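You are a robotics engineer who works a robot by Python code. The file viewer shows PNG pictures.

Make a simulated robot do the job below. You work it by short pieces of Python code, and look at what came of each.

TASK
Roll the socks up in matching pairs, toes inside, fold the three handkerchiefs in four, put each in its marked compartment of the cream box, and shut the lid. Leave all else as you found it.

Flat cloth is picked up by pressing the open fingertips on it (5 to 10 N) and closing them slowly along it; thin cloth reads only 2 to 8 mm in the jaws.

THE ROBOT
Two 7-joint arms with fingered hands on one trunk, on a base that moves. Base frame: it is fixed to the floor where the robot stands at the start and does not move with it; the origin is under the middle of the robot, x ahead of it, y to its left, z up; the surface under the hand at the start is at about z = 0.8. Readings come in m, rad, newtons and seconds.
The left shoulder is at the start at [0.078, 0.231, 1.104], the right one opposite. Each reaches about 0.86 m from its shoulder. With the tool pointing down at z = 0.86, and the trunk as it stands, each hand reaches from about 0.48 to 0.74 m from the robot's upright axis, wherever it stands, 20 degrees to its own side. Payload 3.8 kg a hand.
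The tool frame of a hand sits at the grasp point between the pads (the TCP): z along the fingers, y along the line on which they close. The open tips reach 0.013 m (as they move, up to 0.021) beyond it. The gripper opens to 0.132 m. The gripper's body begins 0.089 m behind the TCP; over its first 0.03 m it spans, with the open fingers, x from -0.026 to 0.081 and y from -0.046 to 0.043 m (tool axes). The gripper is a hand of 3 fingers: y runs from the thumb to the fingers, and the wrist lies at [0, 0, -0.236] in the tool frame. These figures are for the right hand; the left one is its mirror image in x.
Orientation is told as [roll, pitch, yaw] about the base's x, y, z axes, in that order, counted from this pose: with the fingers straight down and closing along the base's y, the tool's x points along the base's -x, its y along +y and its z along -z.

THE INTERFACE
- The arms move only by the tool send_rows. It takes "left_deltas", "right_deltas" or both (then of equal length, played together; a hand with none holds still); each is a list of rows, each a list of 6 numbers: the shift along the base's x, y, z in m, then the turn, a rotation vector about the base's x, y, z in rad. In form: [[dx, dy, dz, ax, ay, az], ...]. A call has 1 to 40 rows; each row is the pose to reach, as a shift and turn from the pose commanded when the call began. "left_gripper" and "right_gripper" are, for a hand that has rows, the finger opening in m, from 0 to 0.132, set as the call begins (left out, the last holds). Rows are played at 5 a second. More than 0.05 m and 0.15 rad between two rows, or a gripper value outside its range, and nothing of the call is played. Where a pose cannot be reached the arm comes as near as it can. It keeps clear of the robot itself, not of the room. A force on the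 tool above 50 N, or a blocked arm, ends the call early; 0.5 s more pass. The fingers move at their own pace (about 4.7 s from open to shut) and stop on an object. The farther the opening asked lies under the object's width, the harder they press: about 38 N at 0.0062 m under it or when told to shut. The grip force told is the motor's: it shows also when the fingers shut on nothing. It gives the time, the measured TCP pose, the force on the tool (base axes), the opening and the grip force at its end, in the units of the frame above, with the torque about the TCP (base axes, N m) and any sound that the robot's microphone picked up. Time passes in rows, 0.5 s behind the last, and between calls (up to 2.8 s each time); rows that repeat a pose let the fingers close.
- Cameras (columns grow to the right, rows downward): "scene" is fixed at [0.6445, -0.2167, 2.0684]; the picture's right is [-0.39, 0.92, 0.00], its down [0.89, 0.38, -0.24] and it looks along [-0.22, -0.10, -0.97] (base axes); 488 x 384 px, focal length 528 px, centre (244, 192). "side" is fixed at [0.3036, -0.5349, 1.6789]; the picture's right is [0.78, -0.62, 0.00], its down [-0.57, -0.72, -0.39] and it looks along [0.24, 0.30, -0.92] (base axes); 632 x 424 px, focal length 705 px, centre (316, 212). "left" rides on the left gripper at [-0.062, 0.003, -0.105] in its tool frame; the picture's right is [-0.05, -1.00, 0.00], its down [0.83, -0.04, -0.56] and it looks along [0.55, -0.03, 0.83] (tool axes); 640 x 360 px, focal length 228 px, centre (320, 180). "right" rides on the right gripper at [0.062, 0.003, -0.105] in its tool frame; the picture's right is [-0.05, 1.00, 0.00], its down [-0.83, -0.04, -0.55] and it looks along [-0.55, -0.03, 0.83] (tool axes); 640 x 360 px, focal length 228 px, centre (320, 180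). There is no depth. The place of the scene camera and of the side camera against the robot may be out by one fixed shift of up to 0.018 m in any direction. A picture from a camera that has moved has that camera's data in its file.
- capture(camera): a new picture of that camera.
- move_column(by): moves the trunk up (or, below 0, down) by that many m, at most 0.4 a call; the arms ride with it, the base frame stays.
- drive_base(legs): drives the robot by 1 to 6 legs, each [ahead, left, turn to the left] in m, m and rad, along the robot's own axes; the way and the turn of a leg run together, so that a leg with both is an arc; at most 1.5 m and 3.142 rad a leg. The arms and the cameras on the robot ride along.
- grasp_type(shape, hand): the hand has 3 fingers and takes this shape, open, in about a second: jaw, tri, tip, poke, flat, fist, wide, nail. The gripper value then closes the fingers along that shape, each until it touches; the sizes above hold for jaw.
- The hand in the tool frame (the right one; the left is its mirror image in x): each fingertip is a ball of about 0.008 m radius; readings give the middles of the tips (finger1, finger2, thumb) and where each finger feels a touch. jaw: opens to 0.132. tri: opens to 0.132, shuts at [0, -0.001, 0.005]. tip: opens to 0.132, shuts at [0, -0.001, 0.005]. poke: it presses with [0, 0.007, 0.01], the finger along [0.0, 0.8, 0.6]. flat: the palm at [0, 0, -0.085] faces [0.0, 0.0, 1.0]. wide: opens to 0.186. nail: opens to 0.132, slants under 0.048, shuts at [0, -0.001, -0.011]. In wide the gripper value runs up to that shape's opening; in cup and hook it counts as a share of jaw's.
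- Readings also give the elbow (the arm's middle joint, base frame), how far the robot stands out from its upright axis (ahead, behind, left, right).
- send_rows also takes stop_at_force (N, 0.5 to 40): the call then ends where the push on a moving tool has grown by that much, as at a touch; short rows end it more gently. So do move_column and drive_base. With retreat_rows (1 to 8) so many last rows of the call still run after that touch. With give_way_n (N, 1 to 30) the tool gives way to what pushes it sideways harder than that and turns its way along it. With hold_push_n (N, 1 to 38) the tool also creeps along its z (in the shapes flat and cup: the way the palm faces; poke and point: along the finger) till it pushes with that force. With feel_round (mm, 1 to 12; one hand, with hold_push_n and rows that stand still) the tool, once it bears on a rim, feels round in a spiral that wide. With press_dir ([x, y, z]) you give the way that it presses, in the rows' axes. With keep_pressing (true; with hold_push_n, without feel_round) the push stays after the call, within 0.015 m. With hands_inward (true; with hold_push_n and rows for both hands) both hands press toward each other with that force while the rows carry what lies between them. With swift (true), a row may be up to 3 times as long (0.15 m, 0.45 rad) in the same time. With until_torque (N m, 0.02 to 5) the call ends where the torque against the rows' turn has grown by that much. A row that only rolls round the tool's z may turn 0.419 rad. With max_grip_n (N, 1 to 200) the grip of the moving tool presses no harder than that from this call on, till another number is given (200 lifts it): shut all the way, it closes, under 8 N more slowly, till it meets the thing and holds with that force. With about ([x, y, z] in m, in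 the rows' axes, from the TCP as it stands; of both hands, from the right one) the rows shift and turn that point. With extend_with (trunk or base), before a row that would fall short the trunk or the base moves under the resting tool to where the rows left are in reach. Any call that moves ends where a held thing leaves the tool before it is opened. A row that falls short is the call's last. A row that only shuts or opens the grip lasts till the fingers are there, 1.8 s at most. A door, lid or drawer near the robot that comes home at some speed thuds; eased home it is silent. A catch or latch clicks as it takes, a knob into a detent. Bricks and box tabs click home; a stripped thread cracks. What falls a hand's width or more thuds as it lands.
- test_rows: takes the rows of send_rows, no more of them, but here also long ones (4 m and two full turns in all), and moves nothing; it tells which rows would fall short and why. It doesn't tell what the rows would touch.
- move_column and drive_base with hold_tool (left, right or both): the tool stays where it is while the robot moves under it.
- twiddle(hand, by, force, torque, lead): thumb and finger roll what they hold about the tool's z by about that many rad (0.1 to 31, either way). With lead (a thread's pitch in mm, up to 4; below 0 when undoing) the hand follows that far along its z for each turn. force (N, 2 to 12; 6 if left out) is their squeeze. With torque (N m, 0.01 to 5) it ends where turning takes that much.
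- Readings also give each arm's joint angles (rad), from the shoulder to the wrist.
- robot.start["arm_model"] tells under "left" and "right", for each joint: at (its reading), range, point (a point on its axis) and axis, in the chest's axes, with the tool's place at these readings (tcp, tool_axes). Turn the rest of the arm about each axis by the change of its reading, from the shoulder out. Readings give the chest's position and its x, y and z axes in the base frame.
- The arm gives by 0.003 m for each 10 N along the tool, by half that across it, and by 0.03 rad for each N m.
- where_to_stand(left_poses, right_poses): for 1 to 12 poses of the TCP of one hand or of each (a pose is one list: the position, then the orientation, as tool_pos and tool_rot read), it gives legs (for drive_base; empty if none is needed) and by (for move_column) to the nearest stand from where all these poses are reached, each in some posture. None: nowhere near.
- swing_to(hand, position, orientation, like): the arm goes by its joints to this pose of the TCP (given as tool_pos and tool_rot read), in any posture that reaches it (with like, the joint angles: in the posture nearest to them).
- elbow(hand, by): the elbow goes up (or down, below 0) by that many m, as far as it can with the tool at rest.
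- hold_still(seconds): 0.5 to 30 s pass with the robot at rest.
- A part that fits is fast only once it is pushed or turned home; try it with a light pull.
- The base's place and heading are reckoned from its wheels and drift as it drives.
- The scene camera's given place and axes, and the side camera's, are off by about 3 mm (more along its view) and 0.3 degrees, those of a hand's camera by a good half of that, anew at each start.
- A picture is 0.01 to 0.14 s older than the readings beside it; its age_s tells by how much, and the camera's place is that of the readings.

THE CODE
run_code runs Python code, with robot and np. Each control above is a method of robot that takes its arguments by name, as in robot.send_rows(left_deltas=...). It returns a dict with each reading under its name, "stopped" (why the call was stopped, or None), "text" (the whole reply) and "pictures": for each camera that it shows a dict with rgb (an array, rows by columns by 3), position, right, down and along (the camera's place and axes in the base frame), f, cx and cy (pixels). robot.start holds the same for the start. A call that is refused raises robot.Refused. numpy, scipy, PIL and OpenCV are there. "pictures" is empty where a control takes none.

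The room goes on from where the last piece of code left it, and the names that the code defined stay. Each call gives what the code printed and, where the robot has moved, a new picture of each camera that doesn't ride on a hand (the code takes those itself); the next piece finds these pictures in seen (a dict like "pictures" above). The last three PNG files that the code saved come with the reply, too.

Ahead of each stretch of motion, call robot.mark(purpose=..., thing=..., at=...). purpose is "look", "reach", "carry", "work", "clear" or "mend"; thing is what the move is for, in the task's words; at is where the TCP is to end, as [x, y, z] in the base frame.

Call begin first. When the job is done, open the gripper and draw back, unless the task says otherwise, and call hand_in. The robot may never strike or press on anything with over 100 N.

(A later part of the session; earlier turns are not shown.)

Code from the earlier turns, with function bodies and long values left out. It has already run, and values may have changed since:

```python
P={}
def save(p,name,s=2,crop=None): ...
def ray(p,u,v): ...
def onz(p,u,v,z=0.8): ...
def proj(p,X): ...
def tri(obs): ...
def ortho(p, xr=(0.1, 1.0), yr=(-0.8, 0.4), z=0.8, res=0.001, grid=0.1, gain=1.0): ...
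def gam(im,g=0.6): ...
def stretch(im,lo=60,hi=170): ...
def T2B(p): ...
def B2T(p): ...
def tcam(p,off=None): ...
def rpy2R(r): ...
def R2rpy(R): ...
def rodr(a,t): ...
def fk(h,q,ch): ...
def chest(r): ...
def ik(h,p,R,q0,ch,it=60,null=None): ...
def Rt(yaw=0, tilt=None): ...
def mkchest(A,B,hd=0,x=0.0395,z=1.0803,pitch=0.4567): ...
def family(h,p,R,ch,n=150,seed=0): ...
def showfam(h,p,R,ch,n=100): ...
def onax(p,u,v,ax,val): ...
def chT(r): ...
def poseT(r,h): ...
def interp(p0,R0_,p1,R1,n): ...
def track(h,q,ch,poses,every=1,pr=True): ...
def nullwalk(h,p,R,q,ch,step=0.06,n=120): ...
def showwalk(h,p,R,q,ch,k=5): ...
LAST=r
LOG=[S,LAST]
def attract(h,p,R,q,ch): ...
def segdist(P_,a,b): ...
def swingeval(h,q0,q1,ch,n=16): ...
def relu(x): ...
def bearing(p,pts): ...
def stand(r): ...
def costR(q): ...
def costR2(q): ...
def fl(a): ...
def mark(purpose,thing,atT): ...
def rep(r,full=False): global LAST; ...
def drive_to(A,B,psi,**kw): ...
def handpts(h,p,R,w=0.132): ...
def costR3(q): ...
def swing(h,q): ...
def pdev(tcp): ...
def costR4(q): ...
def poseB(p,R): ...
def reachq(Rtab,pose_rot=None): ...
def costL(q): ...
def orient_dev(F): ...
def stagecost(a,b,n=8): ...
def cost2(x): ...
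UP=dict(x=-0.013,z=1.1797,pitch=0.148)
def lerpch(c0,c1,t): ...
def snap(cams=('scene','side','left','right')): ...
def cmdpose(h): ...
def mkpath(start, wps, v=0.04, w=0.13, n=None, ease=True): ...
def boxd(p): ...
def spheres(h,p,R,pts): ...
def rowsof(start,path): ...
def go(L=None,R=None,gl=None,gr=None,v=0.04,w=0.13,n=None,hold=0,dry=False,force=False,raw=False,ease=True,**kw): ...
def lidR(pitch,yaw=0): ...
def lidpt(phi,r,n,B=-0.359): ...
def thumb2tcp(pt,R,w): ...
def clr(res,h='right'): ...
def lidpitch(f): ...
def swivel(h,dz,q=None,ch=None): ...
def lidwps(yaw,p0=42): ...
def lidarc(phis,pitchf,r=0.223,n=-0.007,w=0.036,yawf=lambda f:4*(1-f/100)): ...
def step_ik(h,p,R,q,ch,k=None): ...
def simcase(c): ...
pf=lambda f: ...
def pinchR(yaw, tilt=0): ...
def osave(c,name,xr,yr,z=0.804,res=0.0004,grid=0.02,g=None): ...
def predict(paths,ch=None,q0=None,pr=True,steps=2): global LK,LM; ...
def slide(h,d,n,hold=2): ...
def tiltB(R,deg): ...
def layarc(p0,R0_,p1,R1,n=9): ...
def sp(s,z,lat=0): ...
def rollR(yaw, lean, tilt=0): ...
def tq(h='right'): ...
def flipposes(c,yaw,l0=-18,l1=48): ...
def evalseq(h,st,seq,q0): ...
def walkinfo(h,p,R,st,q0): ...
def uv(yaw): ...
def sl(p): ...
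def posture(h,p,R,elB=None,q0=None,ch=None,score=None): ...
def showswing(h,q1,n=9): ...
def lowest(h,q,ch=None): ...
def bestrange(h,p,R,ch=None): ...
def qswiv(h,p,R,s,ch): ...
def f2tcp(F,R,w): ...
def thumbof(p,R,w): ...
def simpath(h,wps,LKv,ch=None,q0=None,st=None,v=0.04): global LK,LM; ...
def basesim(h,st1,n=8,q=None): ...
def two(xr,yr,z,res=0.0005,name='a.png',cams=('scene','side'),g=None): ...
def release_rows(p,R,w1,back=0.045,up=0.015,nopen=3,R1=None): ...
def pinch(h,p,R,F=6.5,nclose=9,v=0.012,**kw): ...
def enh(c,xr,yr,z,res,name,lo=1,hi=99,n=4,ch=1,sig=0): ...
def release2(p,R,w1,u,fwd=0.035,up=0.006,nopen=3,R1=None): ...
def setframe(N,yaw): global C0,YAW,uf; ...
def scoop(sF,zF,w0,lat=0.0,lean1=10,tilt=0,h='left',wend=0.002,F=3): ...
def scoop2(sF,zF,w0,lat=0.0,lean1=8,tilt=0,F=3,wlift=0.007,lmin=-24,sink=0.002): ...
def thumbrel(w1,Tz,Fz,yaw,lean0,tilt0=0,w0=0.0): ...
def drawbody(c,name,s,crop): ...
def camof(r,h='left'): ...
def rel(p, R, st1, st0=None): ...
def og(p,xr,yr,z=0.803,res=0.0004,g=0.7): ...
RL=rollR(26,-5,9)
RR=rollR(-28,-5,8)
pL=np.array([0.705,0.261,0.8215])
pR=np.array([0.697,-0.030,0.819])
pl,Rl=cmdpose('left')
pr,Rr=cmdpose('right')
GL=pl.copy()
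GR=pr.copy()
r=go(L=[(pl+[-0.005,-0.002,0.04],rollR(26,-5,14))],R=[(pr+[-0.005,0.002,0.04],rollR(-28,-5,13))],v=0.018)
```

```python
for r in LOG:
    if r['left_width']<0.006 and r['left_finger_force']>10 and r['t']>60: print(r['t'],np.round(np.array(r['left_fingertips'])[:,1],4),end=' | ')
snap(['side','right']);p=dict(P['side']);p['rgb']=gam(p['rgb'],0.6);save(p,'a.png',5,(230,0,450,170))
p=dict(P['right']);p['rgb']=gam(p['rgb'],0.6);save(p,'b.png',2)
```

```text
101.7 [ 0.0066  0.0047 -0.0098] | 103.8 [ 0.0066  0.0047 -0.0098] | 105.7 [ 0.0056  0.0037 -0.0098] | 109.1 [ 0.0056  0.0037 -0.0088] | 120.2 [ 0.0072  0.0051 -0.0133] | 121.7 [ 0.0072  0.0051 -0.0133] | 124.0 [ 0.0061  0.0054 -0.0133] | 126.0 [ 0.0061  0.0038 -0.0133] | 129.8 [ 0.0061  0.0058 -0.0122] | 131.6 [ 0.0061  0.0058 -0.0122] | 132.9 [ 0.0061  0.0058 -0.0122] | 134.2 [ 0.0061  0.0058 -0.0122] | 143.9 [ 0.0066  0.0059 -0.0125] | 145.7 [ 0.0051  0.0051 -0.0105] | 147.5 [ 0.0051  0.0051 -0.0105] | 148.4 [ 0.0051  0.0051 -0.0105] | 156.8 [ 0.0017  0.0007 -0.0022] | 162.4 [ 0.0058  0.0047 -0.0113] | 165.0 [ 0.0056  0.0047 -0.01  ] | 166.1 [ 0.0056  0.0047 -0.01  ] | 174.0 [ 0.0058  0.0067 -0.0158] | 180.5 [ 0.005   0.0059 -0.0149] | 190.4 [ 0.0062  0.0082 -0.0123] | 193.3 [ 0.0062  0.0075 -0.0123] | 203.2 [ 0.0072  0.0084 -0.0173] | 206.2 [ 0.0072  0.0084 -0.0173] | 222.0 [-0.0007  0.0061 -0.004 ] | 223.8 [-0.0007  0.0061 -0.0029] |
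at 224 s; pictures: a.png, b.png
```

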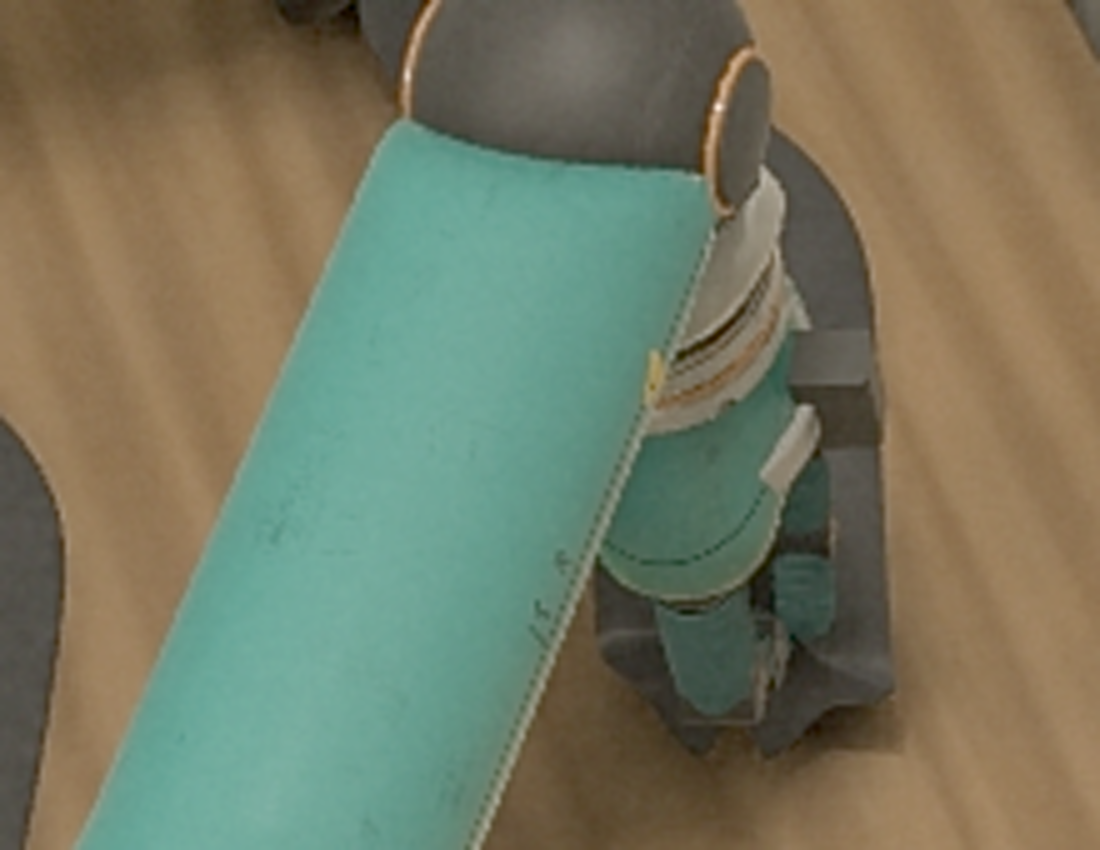

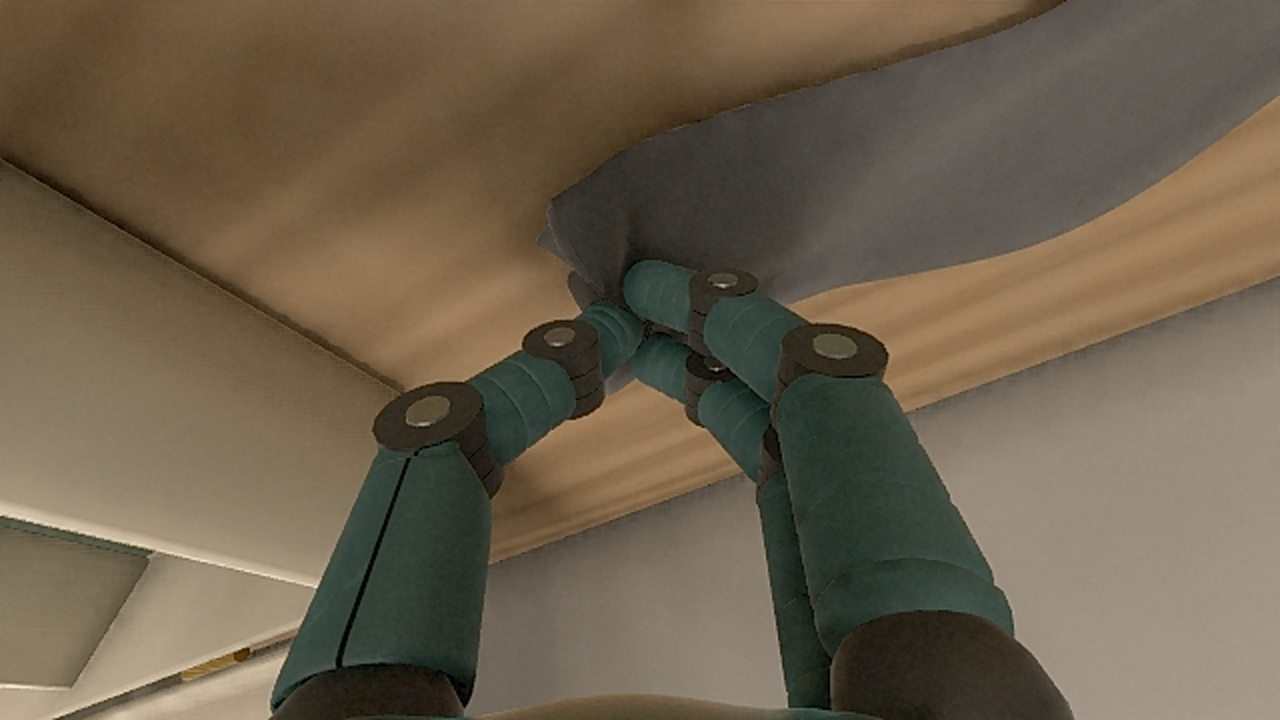

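```python
STB=(-0.085,-0.105,6.5)
cL=rel([0.452,0.240,0.925],rollR(26,-8,20),STB);cR=rel([0.44,-0.015,0.925],rollR(-28,-5,20),STB);print(cL[0],cR[0])
r=go(L=[(np.array([0.685,0.248,0.905]),None),cL],R=[(np.array([0.678,-0.012,0.905]),None),cR],v=0.025)
snap(['left','right']);p=dict(P['left']);p['rgb']=gam(p['rgb'],0.6);save(p,'a.png',2);p=dict(P['right']);p['rgb']=gam(p['rgb'],0.6);save(p,'b.png',2)
print([l for l in LAST['text'].split('\n') if 'fingertips' in l or 'touch' in l])
```

```text
[0.62160583 0.25948498 0.925     ] [0.61305295 0.0043461  0.925     ]
 pred left 7 rows; err 0.000 wallL 0.002 wallR 0.730 back 0.136 table 0.123 box 0.301 atlim [np.int64(6)] el [0.316 0.288 1.004] q [ 0.93  0.52 -0.26  1.56  0.38 -1.99  2.26]
 pred right 7 rows; err 0.000 wallL 0.281 wallR 0.265 back 0.179 table 0.118 box 0.096 atlim [] el [ 0.424 -0.235  1.042] q [ 1.24  0.1  -0.69  1.35  0.47 -1.94  0.02]
 pred arms apart 0.064
   alt right elbow B range -0.243 -0.217 end [ 0.433 -0.243  1.055] ok False
NOT SENT
['left_fingertips: [[-0.0124, -0.0007, 0.0042], [0.0124, 0.0061, 0.0055], [0.0, -0.0029, 0.0044]]', 'right_fingertips: [[0.0127, 0.0046, 0.0061], [-0.0115, 0.0054, 0.0069], [0.0006, -0.0075, 0.0048]]']
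at 224 s; pictures: scene, side, a.png, b.png
```

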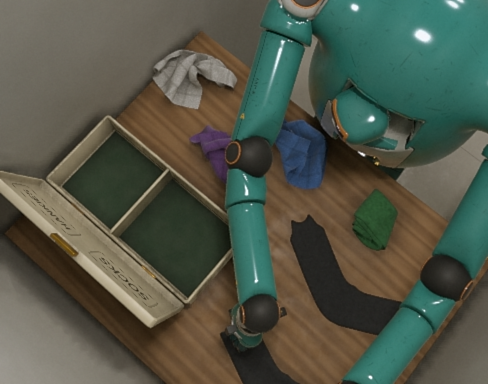

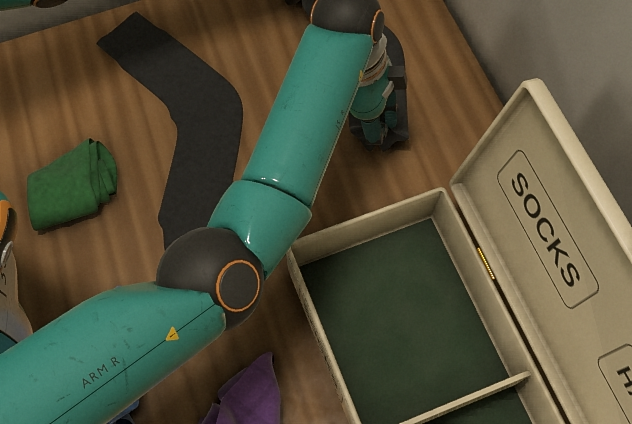

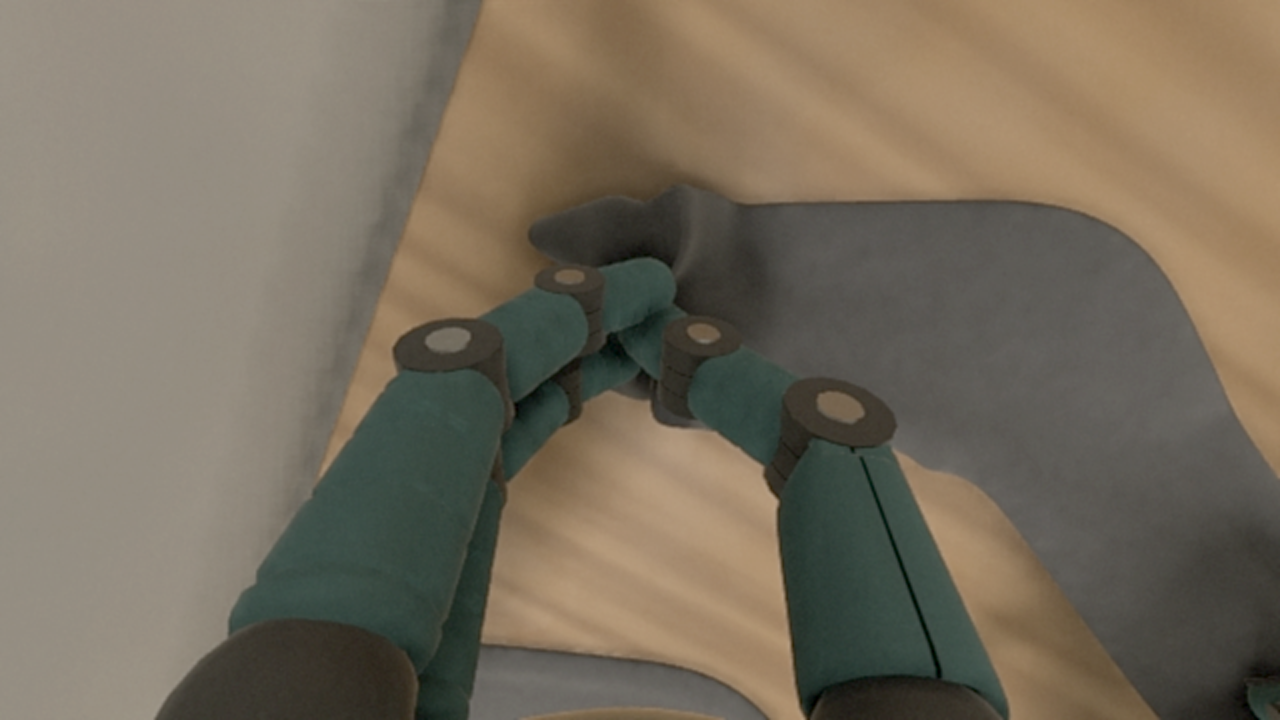

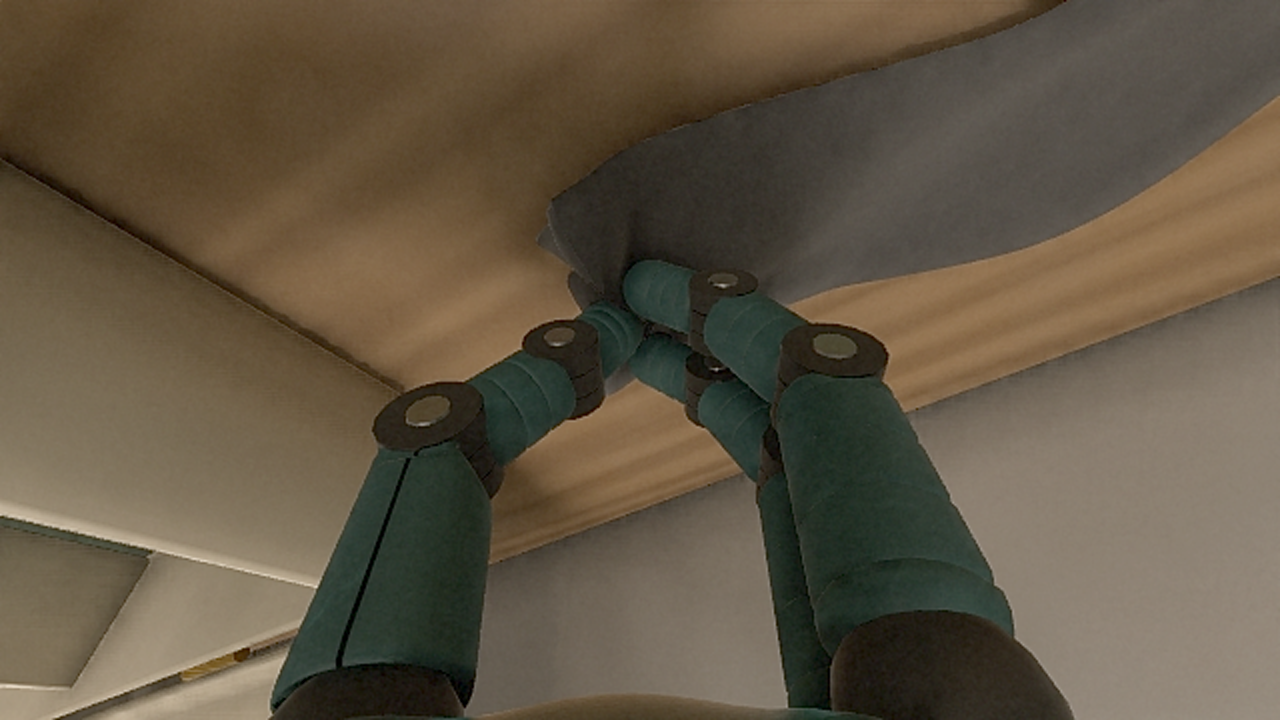

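```python
STB=(-0.122,-0.125,6.0)
r=go(L=[(np.array([0.688,0.243,0.925]),rollR(26,-8,18))],R=[(np.array([0.678,-0.014,0.925]),rollR(-28,-5,18))],v=0.025)
snap(['left','right']);p=dict(P['left']);p['rgb']=gam(p['rgb'],0.6);save(p,'a.png',2);p=dict(P['right']);p['rgb']=gam(p['rgb'],0.6);save(p,'b.png',2)
print([l for l in LAST['text'].split('\n') if 'fingertips' in l or 'touch' in l])
ch=mkchest(*STB,**UP);q0={}
for h in ('left','right'):
    p,R,pts,_=fk(h,np.array(LAST[h+'_joint angles']),ch);print(h,p.round(3),pts[3].round(3));q0[h]=np.array(LAST[h+'_joint angles'])
    ok,o=simpath(h,[(np.array([0.441,0.25,0.826]),rollR(26,-10,9)) if h=='left' else (np.array([0.429,-0.017,0.822]),rollR(-28,-5,8))],0,ch,q0,(p,R));print(ok,o[-1][2][3].round(3),o[-1][0].round(2))
```

```text
pred left 5 rows; err 0.000 wallL 0.058 wallR 0.730 back 0.137 table 0.121 box 0.285 atlim [] el [0.362 0.232 1.037] q [ 1.12  0.36 -0.17  1.16  0.22 -1.86  2.12]
 pred right 5 rows; err 0.000 wallL 0.302 wallR 0.266 back 0.182 table 0.116 box 0.097 atlim [] el [ 0.437 -0.233  1.073] q [ 1.33  0.13 -0.63  1.08  0.51 -1.78 -0.12]
 pred arms apart 0.073
t 225.4 stand [ 0.089 -0.093  7.274] stopped: None
  L p [0.6881 0.243  0.9243] z [ 0.22  0.26 -0.94] y [-0.44  0.89  0.14] w 0.0000 gf 12.5 F [ 1.  -0.8  0.5] el [0.363 0.23  1.036] q [ 1.12  0.35 -0.16  1.16  0.2  -1.86  2.11]
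  R p [ 0.6772 -0.014   0.9241] z [ 0.31 -0.07 -0.95] y [0.47 0.88 0.09] w 0.0000 gf 15.4 F [-0.6 -0.2 -0.3] el [ 0.437 -0.233  1.071] q [ 1.32  0.12 -0.62  1.09  0.51 -1.78 -0.12]
   > left joints allow a turn about the tool's z of: [5.585, -1.396]
   > right joints allow a turn about the tool's z of: [3.665, -3.142]
   > stops so far: 2
['left_fingertips: [[-0.0125, 0.0016, 0.0049], [0.0118, 0.003, 0.0048], [0.0, -0.0029, 0.0044]]', 'right_fingertips: [[0.0127, 0.0046, 0.0061], [-0.0115, 0.0054, 0.0069], [0.0006, -0.0075, 0.0048]]']
left [0.482 0.196 0.923] [0.157 0.19  1.036]
True [0.131 0.212 1.006] [ 0.99  0.39 -0.13  1.04  0.24 -1.78  2.05]
right [ 0.466 -0.06   0.924] [ 0.221 -0.274  1.071]
True [ 0.195 -0.246  1.039] [ 1.24 -0.   -0.63  0.88  0.55 -1.59 -0.16]
at 226 s; pictures: scene, side, a.png, b.png
```

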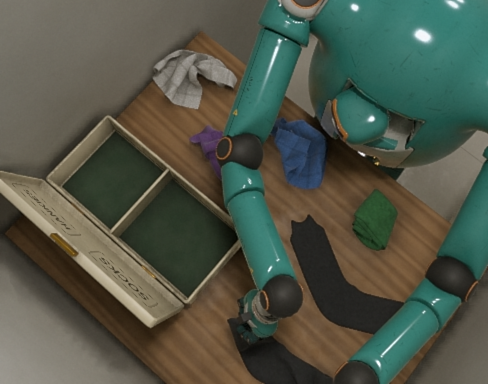

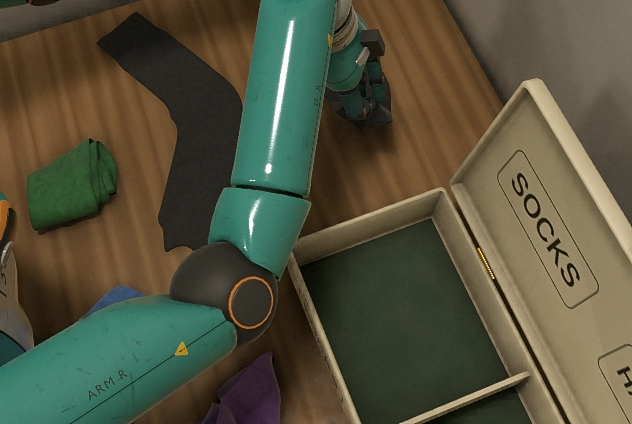

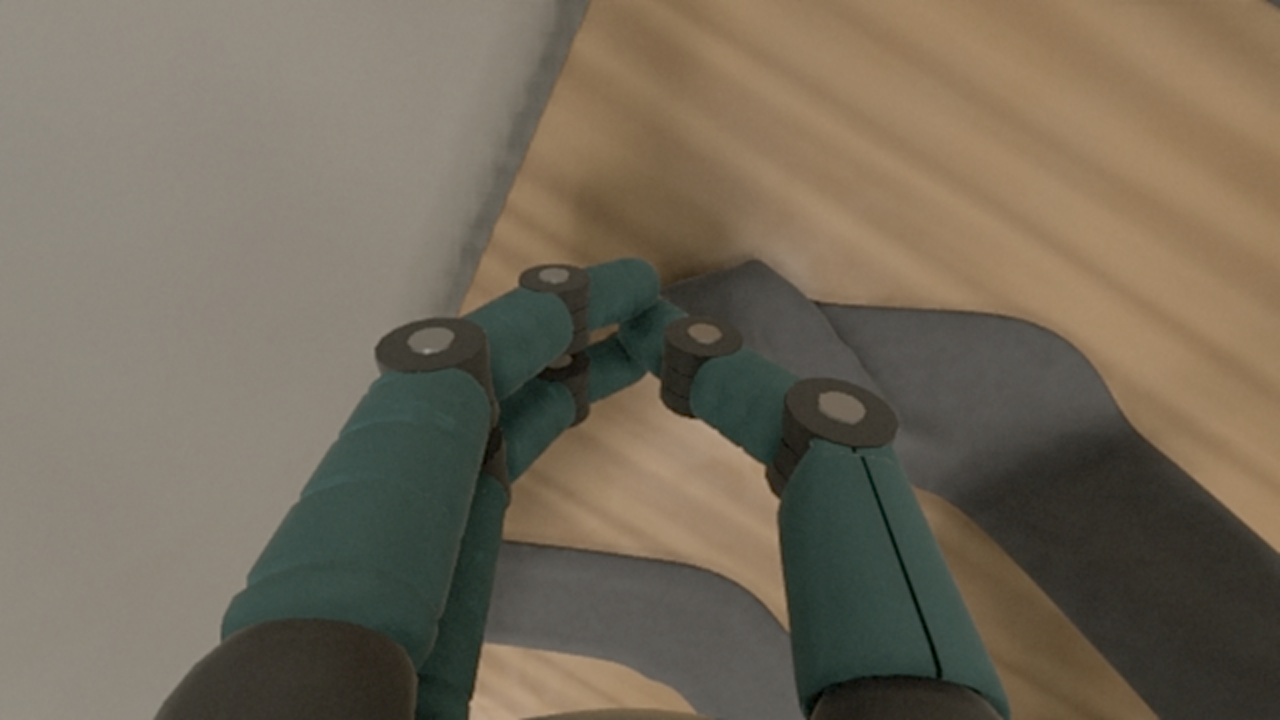

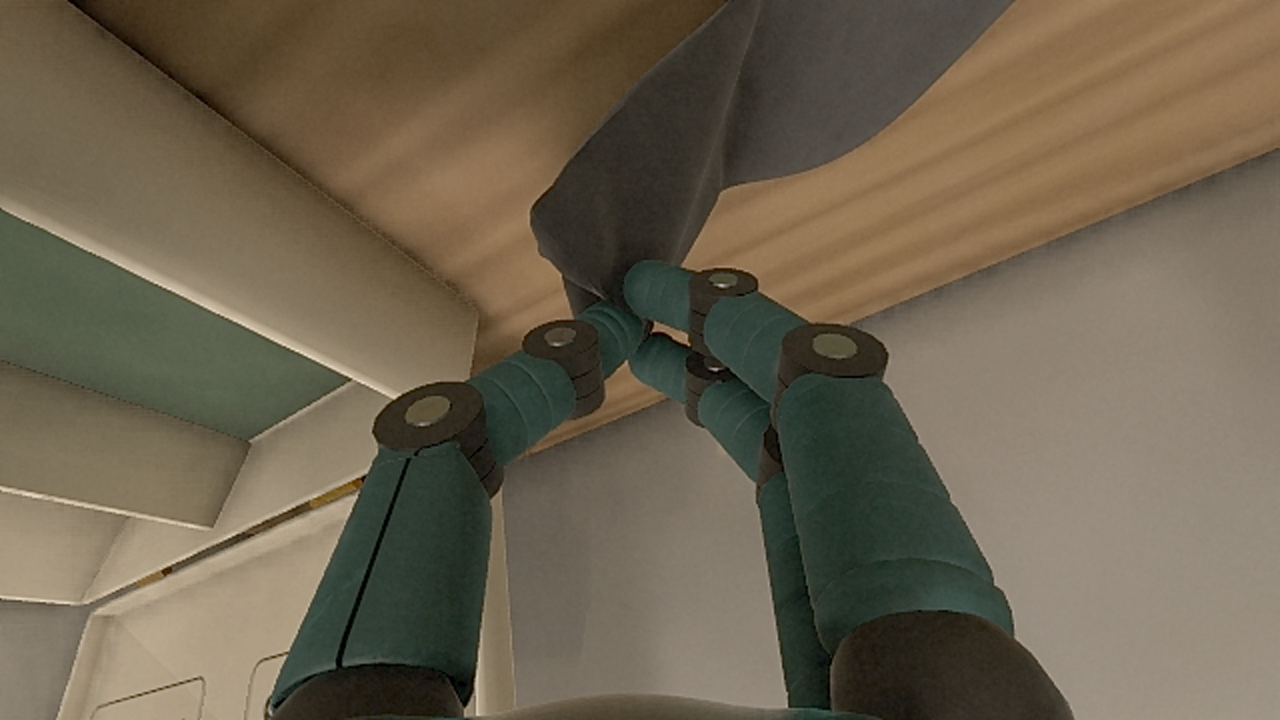

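```python
snap(['left','scene']);osave('left','a.png',(0.58,0.84),(-0.02,0.34),z=0.804,res=0.0003,g=0.6)
p=dict(P['left']);p['rgb']=gam(p['rgb'],0.55);save(p,'b.png',5,(290,100,560,290))
```

```text
at 226 s; pictures: a.png, b.png
```

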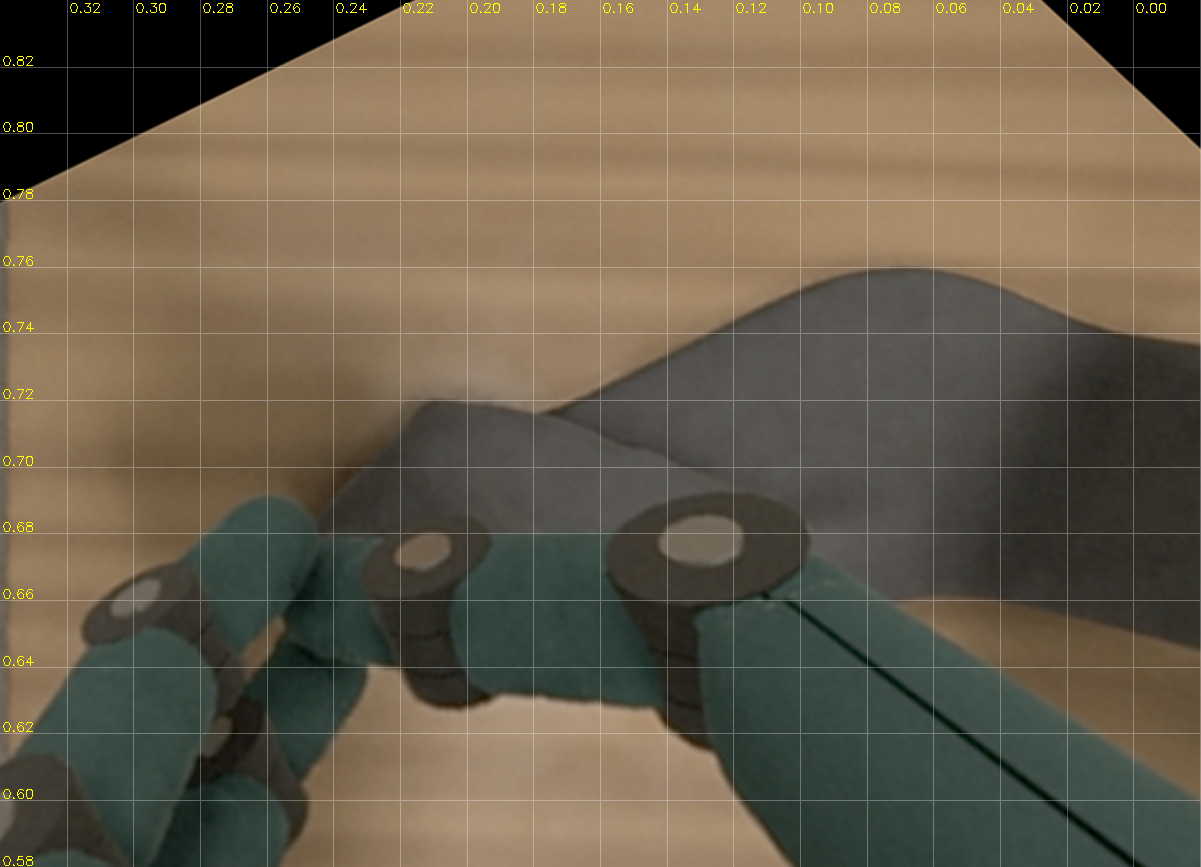

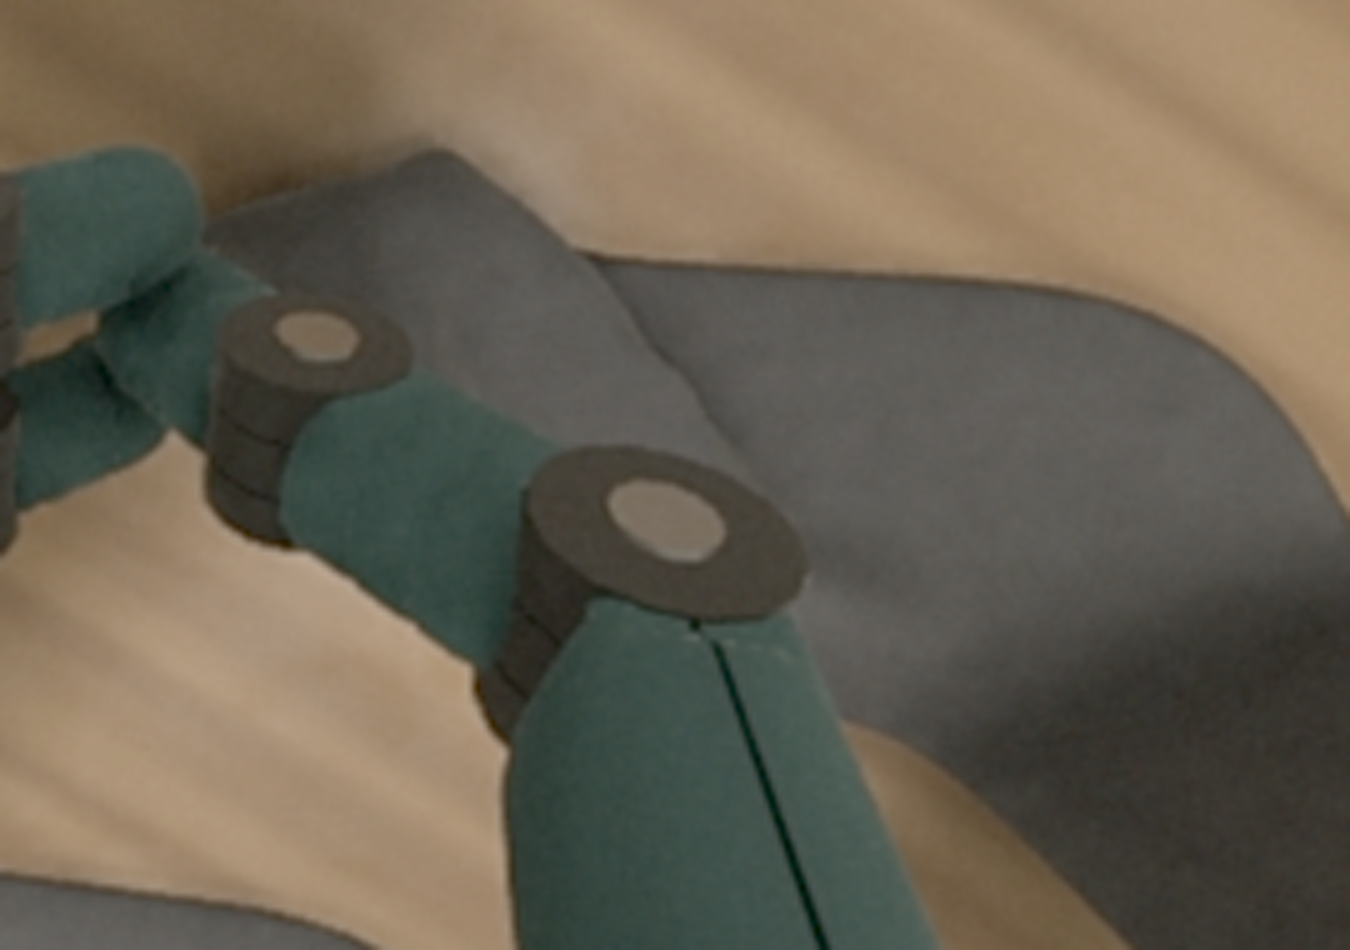

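```python
mark('mend','far black sock: pinch the cuff again',[0.675,0.2,0.82])
r=go(L=[(np.array([0.675,0.205,0.87]),rollR(0,-4,6))],R=[(np.array([0.66,-0.04,0.875]),rollR(-28,-8,12))],gl=0.046,n=8)
snap(['left']);osave('left','a.png',(0.58,0.80),(0.02,0.32),z=0.805,res=0.00025,g=0.6)
p=dict(P['left']);p['rgb']=gam(p['rgb'],0.55);save(p,'b.png',2)
```

```text
pred left 8 rows; err 0.000 wallL 0.060 wallR 0.732 back 0.150 table 0.130 box 0.285 atlim [] el [0.362 0.225 1.033] q [ 1.11  0.34 -0.18  1.01  0.4  -1.81  1.71]
 pred right 8 rows; err 0.000 wallL 0.306 wallR 0.245 back 0.211 table 0.133 box 0.090 atlim [] el [ 0.425 -0.274  1.026] q [ 1.15  0.19 -0.59  1.24  0.55 -1.74 -0.14]
 pred arms apart 0.077
   alt left elbow B range 0.231 0.237 end [0.362 0.236 1.04 ] ok True
t 228.8 stand [ 0.089 -0.093  7.274] stopped: None
  L p [0.6755 0.2051 0.8693] z [ 0.11  0.07 -0.99] y [0.   1.   0.07] w 0.0466 gf 0.1 F [ 0.6 -0.3  0.1] el [0.362 0.224 1.032] q [ 1.11  0.33 -0.17  1.02  0.39 -1.81  1.71]
  R p [ 0.6594 -0.0398  0.8749] z [ 0.25  0.02 -0.97] y [0.46 0.88 0.14] w 0.0000 gf 14.8 F [-0.7 -0.1 -0.3] el [ 0.424 -0.273  1.025] q [ 1.15  0.19 -0.59  1.24  0.55 -1.75 -0.14]
   > left joints allow a turn about the tool's z of: [5.061, -1.745]
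   > right joints allow a turn about the tool's z of: [3.665, -3.142]
   > stops so far: 2
at 229 s; pictures: scene, side, a.png, b.png
```

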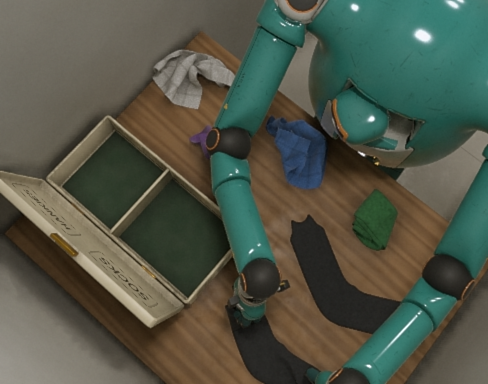

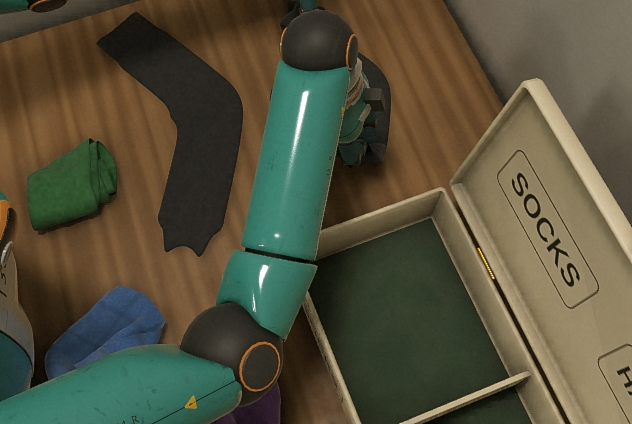

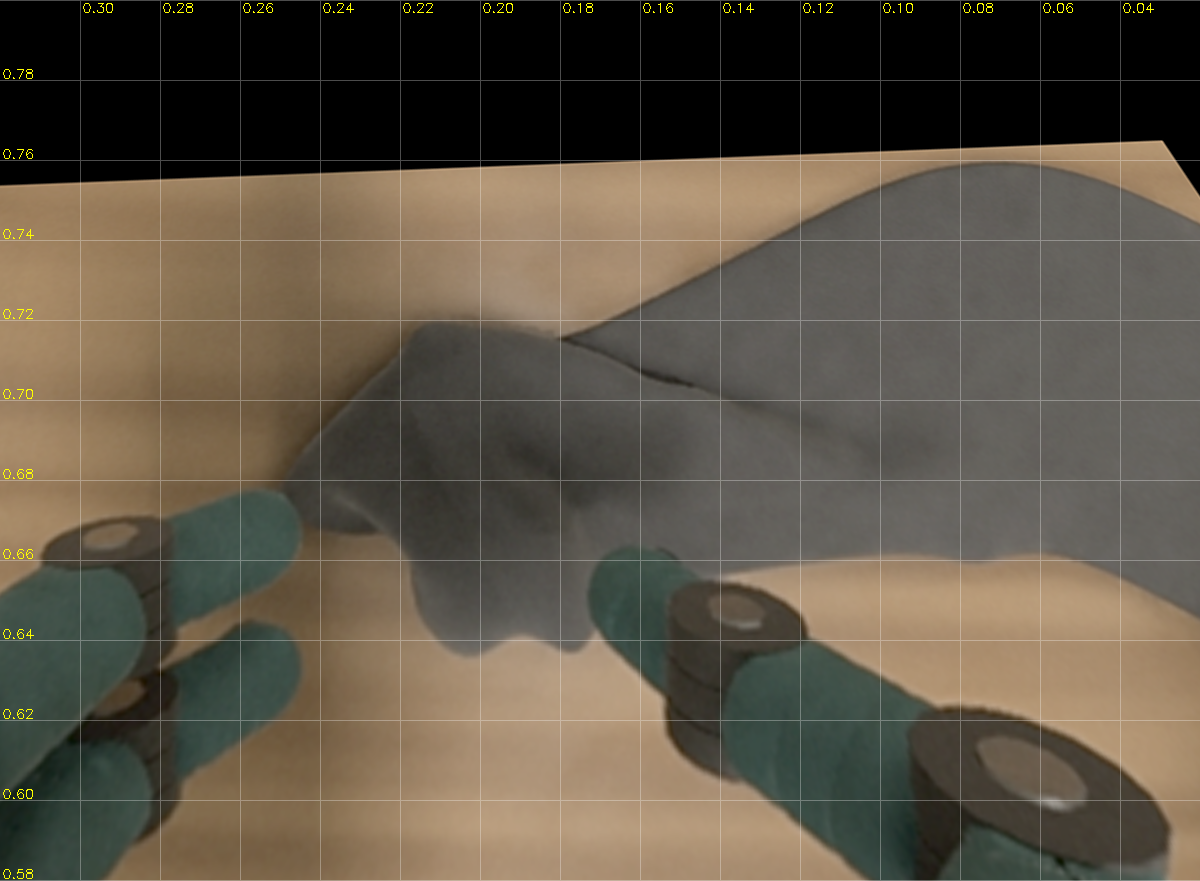

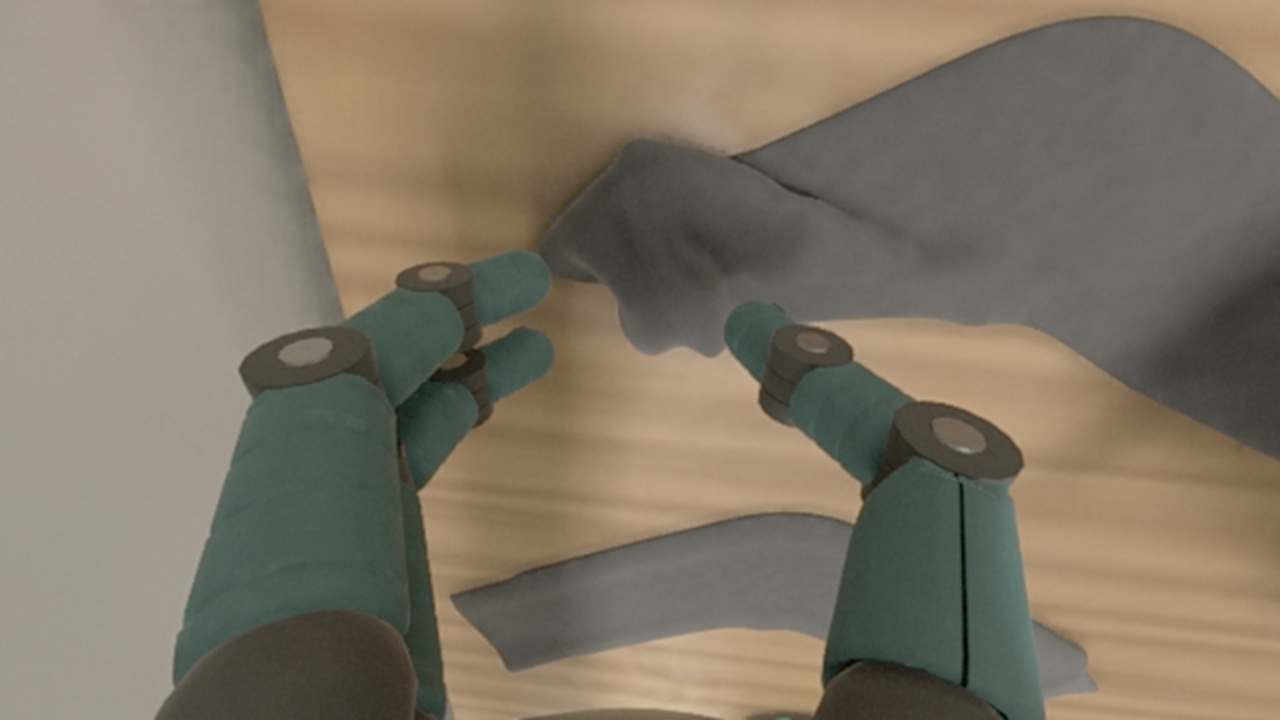

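```python
r=pinch('left',[0.674,0.183,0.821],rollR(12,-2.5,0),F=6.5,nclose=10,v=0.02)
print([l for l in LAST['text'].split('\n') if 'fingertips' in l or 'touch' in l])
snap(['left']);p=dict(P['left']);p['rgb']=gam(p['rgb'],0.55);save(p,'b.png',2)
```

```text
pred left 5 rows; err 0.000 wallL 0.070 wallR 0.715 back 0.139 table 0.082 box 0.265 atlim [] el [0.378 0.191 1.049] q [ 1.2   0.24 -0.15  0.7   0.36 -1.7   1.87]
t 230.4 stand [ 0.089 -0.093  7.274] stopped: None
  L p [0.6732 0.1832 0.8203] z [-0.01  0.04 -1.  ] y [-0.21  0.98  0.04] w 0.0466 gf 0.1 F [ 0.4 -0.2  0.3] el [0.378 0.191 1.049] q [ 1.2   0.24 -0.14  0.7   0.35 -1.7   1.87]
  R p [ 0.6593 -0.0401  0.8747] z [ 0.25  0.02 -0.97] y [0.46 0.88 0.14] w 0.0000 gf 14.9 F [-0.7 -0.1 -0.2] el [ 0.424 -0.273  1.025] q [ 1.15  0.19 -0.59  1.24  0.55 -1.75 -0.14]
   > left joints allow a turn about the tool's z of: [5.061, -1.222]
   > stops so far: 2
 pred left 3 rows; err 0.000 wallL 0.100 wallR 0.714 back 0.139 table 0.082 box 0.266 atlim [] el [0.378 0.19  1.05 ] q [ 1.2   0.24 -0.14  0.68  0.35 -1.7   1.87]
t 231.2 stand [ 0.089 -0.093  7.274] stopped: None
  L p [0.674  0.1828 0.8178] z [-0.01  0.04 -1.  ] y [-0.21  0.98  0.04] w 0.0466 gf 0.0 F [-0.8 -0.8  6.2] el [0.378 0.19  1.05 ] q [ 1.2   0.24 -0.14  0.68  0.35 -1.69  1.87]
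  R p [ 0.6591 -0.0404  0.8751] z [ 0.25  0.02 -0.97] y [0.46 0.88 0.14] w 0.0000 gf 14.8 F [-0.7 -0.2 -0.3] el [ 0.424 -0.274  1.026] q [ 1.15  0.19 -0.59  1.24  0.55 -1.74 -0.14]
   > left_mean force: [-0.19, -0.51, 2.43]
   > right_mean force: [-0.66, 0.09, -0.28]
   > left joints allow a turn about the tool's z of: [5.061, -1.222]
   > stops so far: 2
tq [0.162 0.015 0.031]
 pred left 10 rows; err 0.000 wallL 0.100 wallR 0.714 back 0.140 table 0.076 box 0.267 atlim [] el [0.377 0.19  1.049] q [ 1.2   0.24 -0.14  0.67  0.35 -1.68  1.87]
t 235.7 stand [ 0.089 -0.093  7.274] stopped: None
  L p [0.6743 0.1838 0.8179] z [-0.01  0.04 -1.  ] y [-0.21  0.98  0.04] w 0.0000 gf 15.1 F [-0.8  0.2  6.6] el [0.378 0.19  1.05 ] q [ 1.2   0.24 -0.14  0.68  0.35 -1.69  1.87]
  R p [ 0.6592 -0.0402  0.8754] z [ 0.25  0.02 -0.97] y [0.46 0.88 0.14] w 0.0000 gf 15.1 F [-0.8 -0.1 -0.1] el [ 0.424 -0.274  1.025] q [ 1.15  0.19 -0.59  1.24  0.55 -1.75 -0.14]
   > left_mean force: [0.68, 0.21, 6.24]
   > right_mean force: [-0.63, 0.05, -0.21]
   > left joints allow a turn about the tool's z of: [5.061, -1.222]
   > stops so far: 2
['left_fingertips: [[-0.0119, 0.0034, 0.0058], [0.0124, 0.0047, 0.0052], [0.0006, -0.0112, 0.0045]]', 'right_fingertips: [[0.0127, 0.0046, 0.0061], [-0.0115, 0.0054, 0.0069], [0.0006, -0.0075, 0.0048]]']
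at 236 s; pictures: scene, side, b.png
```

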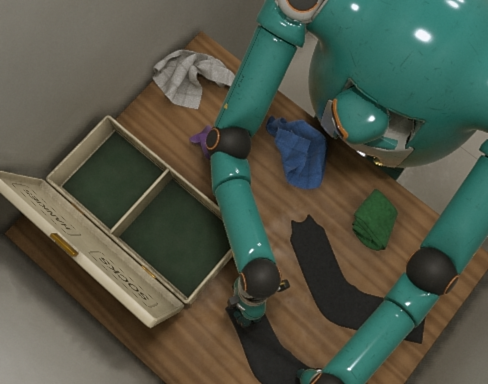

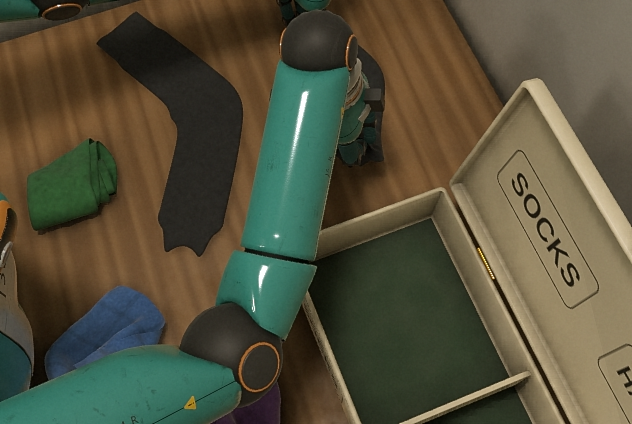

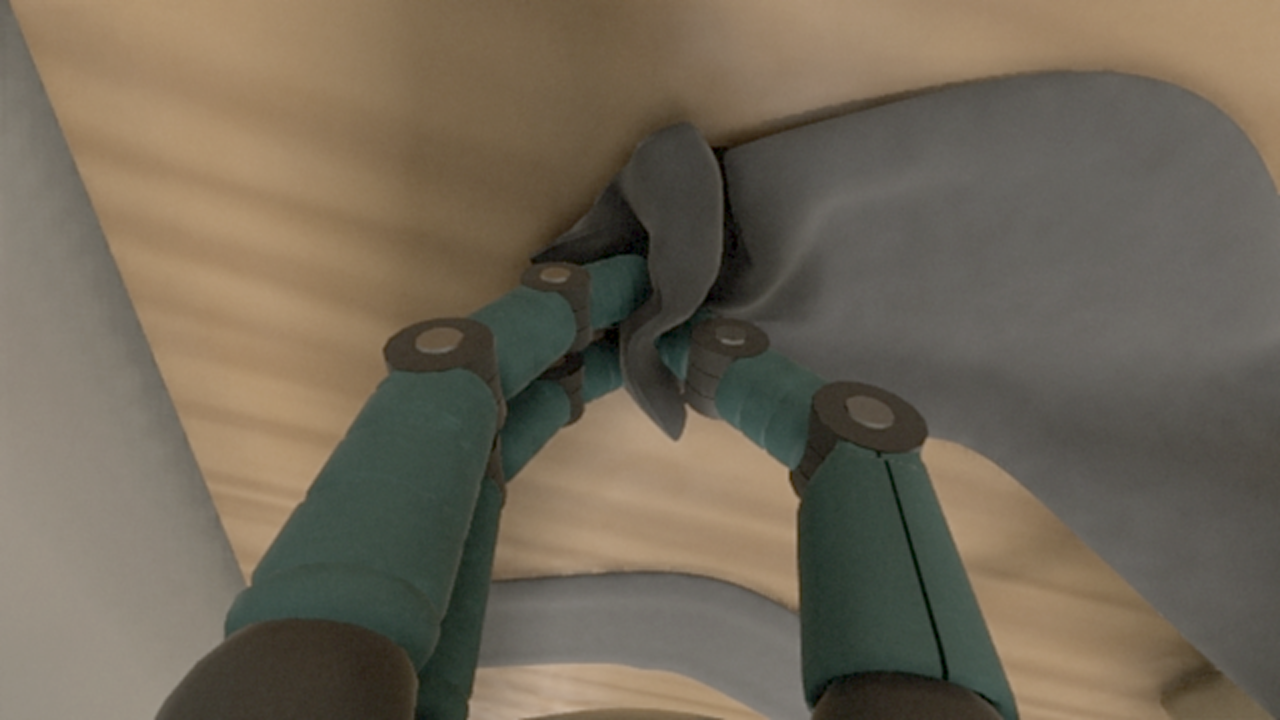

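```python
mark('carry','far black sock onto its mate',[0.446,0.1,0.825])
STB=(-0.122,-0.125,6.0)
tL=rel([0.483,0.211,0.915],rollR(12,-4,14),STB);tR=rel([0.449,-0.016,0.915],rollR(-28,-5,18),STB);print(tL[0],tR[0])
r=go(L=[(np.array([0.678,0.195,0.87]),None),tL],R=[tR],v=0.025)
print([l for l in LAST['text'].split('\n') if 'fingertips' in l or 'touch' in l])
snap(['left','right']);p=dict(P['left']);p['rgb']=gam(p['rgb'],0.6);save(p,'a.png',2);p=dict(P['right']);p['rgb']=gam(p['rgb'],0.6);save(p,'b.png',2)
```

```text
[0.6865995  0.25660202 0.915     ] [0.65765618 0.02890203 0.915     ]
 pred left 7 rows; err 0.000 wallL 0.042 wallR 0.715 back 0.136 table 0.087 box 0.266 atlim [] el [0.356 0.248 1.037] q [ 1.1   0.4  -0.1   1.13  0.34 -1.81  1.86]
 pred right 7 rows; err 0.000 wallL 0.261 wallR 0.248 back 0.221 table 0.135 box 0.097 atlim [] el [ 0.426 -0.202  1.075] q [ 1.36  0.03 -0.65  1.    0.49 -1.75 -0.09]
 pred arms apart 0.081
t 238.4 stand [ 0.089 -0.093  7.274] stopped: None
  L p [0.686  0.2572 0.9155] z [ 0.21  0.12 -0.97] y [-0.22  0.97  0.07] w 0.0000 gf 15.0 F [ 0.8 -0.8  0.3] el [0.358 0.247 1.037] q [ 1.1   0.4  -0.09  1.12  0.33 -1.82  1.85]
  R p [0.6578 0.0289 0.9153] z [ 0.31 -0.06 -0.95] y [0.45 0.89 0.09] w 0.0000 gf 14.6 F [-0.9  0.  -0.5] el [ 0.426 -0.201  1.074] q [ 1.36  0.03 -0.65  1.    0.48 -1.75 -0.09]
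   > left joints allow a turn about the tool's z of: [5.236, -1.745]
   > right joints allow a turn about the tool's z of: [3.491, -3.142]
   > stops so far: 2
['left_fingertips: [[-0.0119, 0.0034, 0.0058], [0.0124, 0.0047, 0.0052], [-0.0005, -0.0101, 0.0044]]', 'right_fingertips: [[0.0127, 0.0046, 0.0061], [-0.0115, 0.0054, 0.0069], [0.0006, -0.0075, 0.0048]]']
at 239 s; pictures: scene, side, a.png, b.png
```

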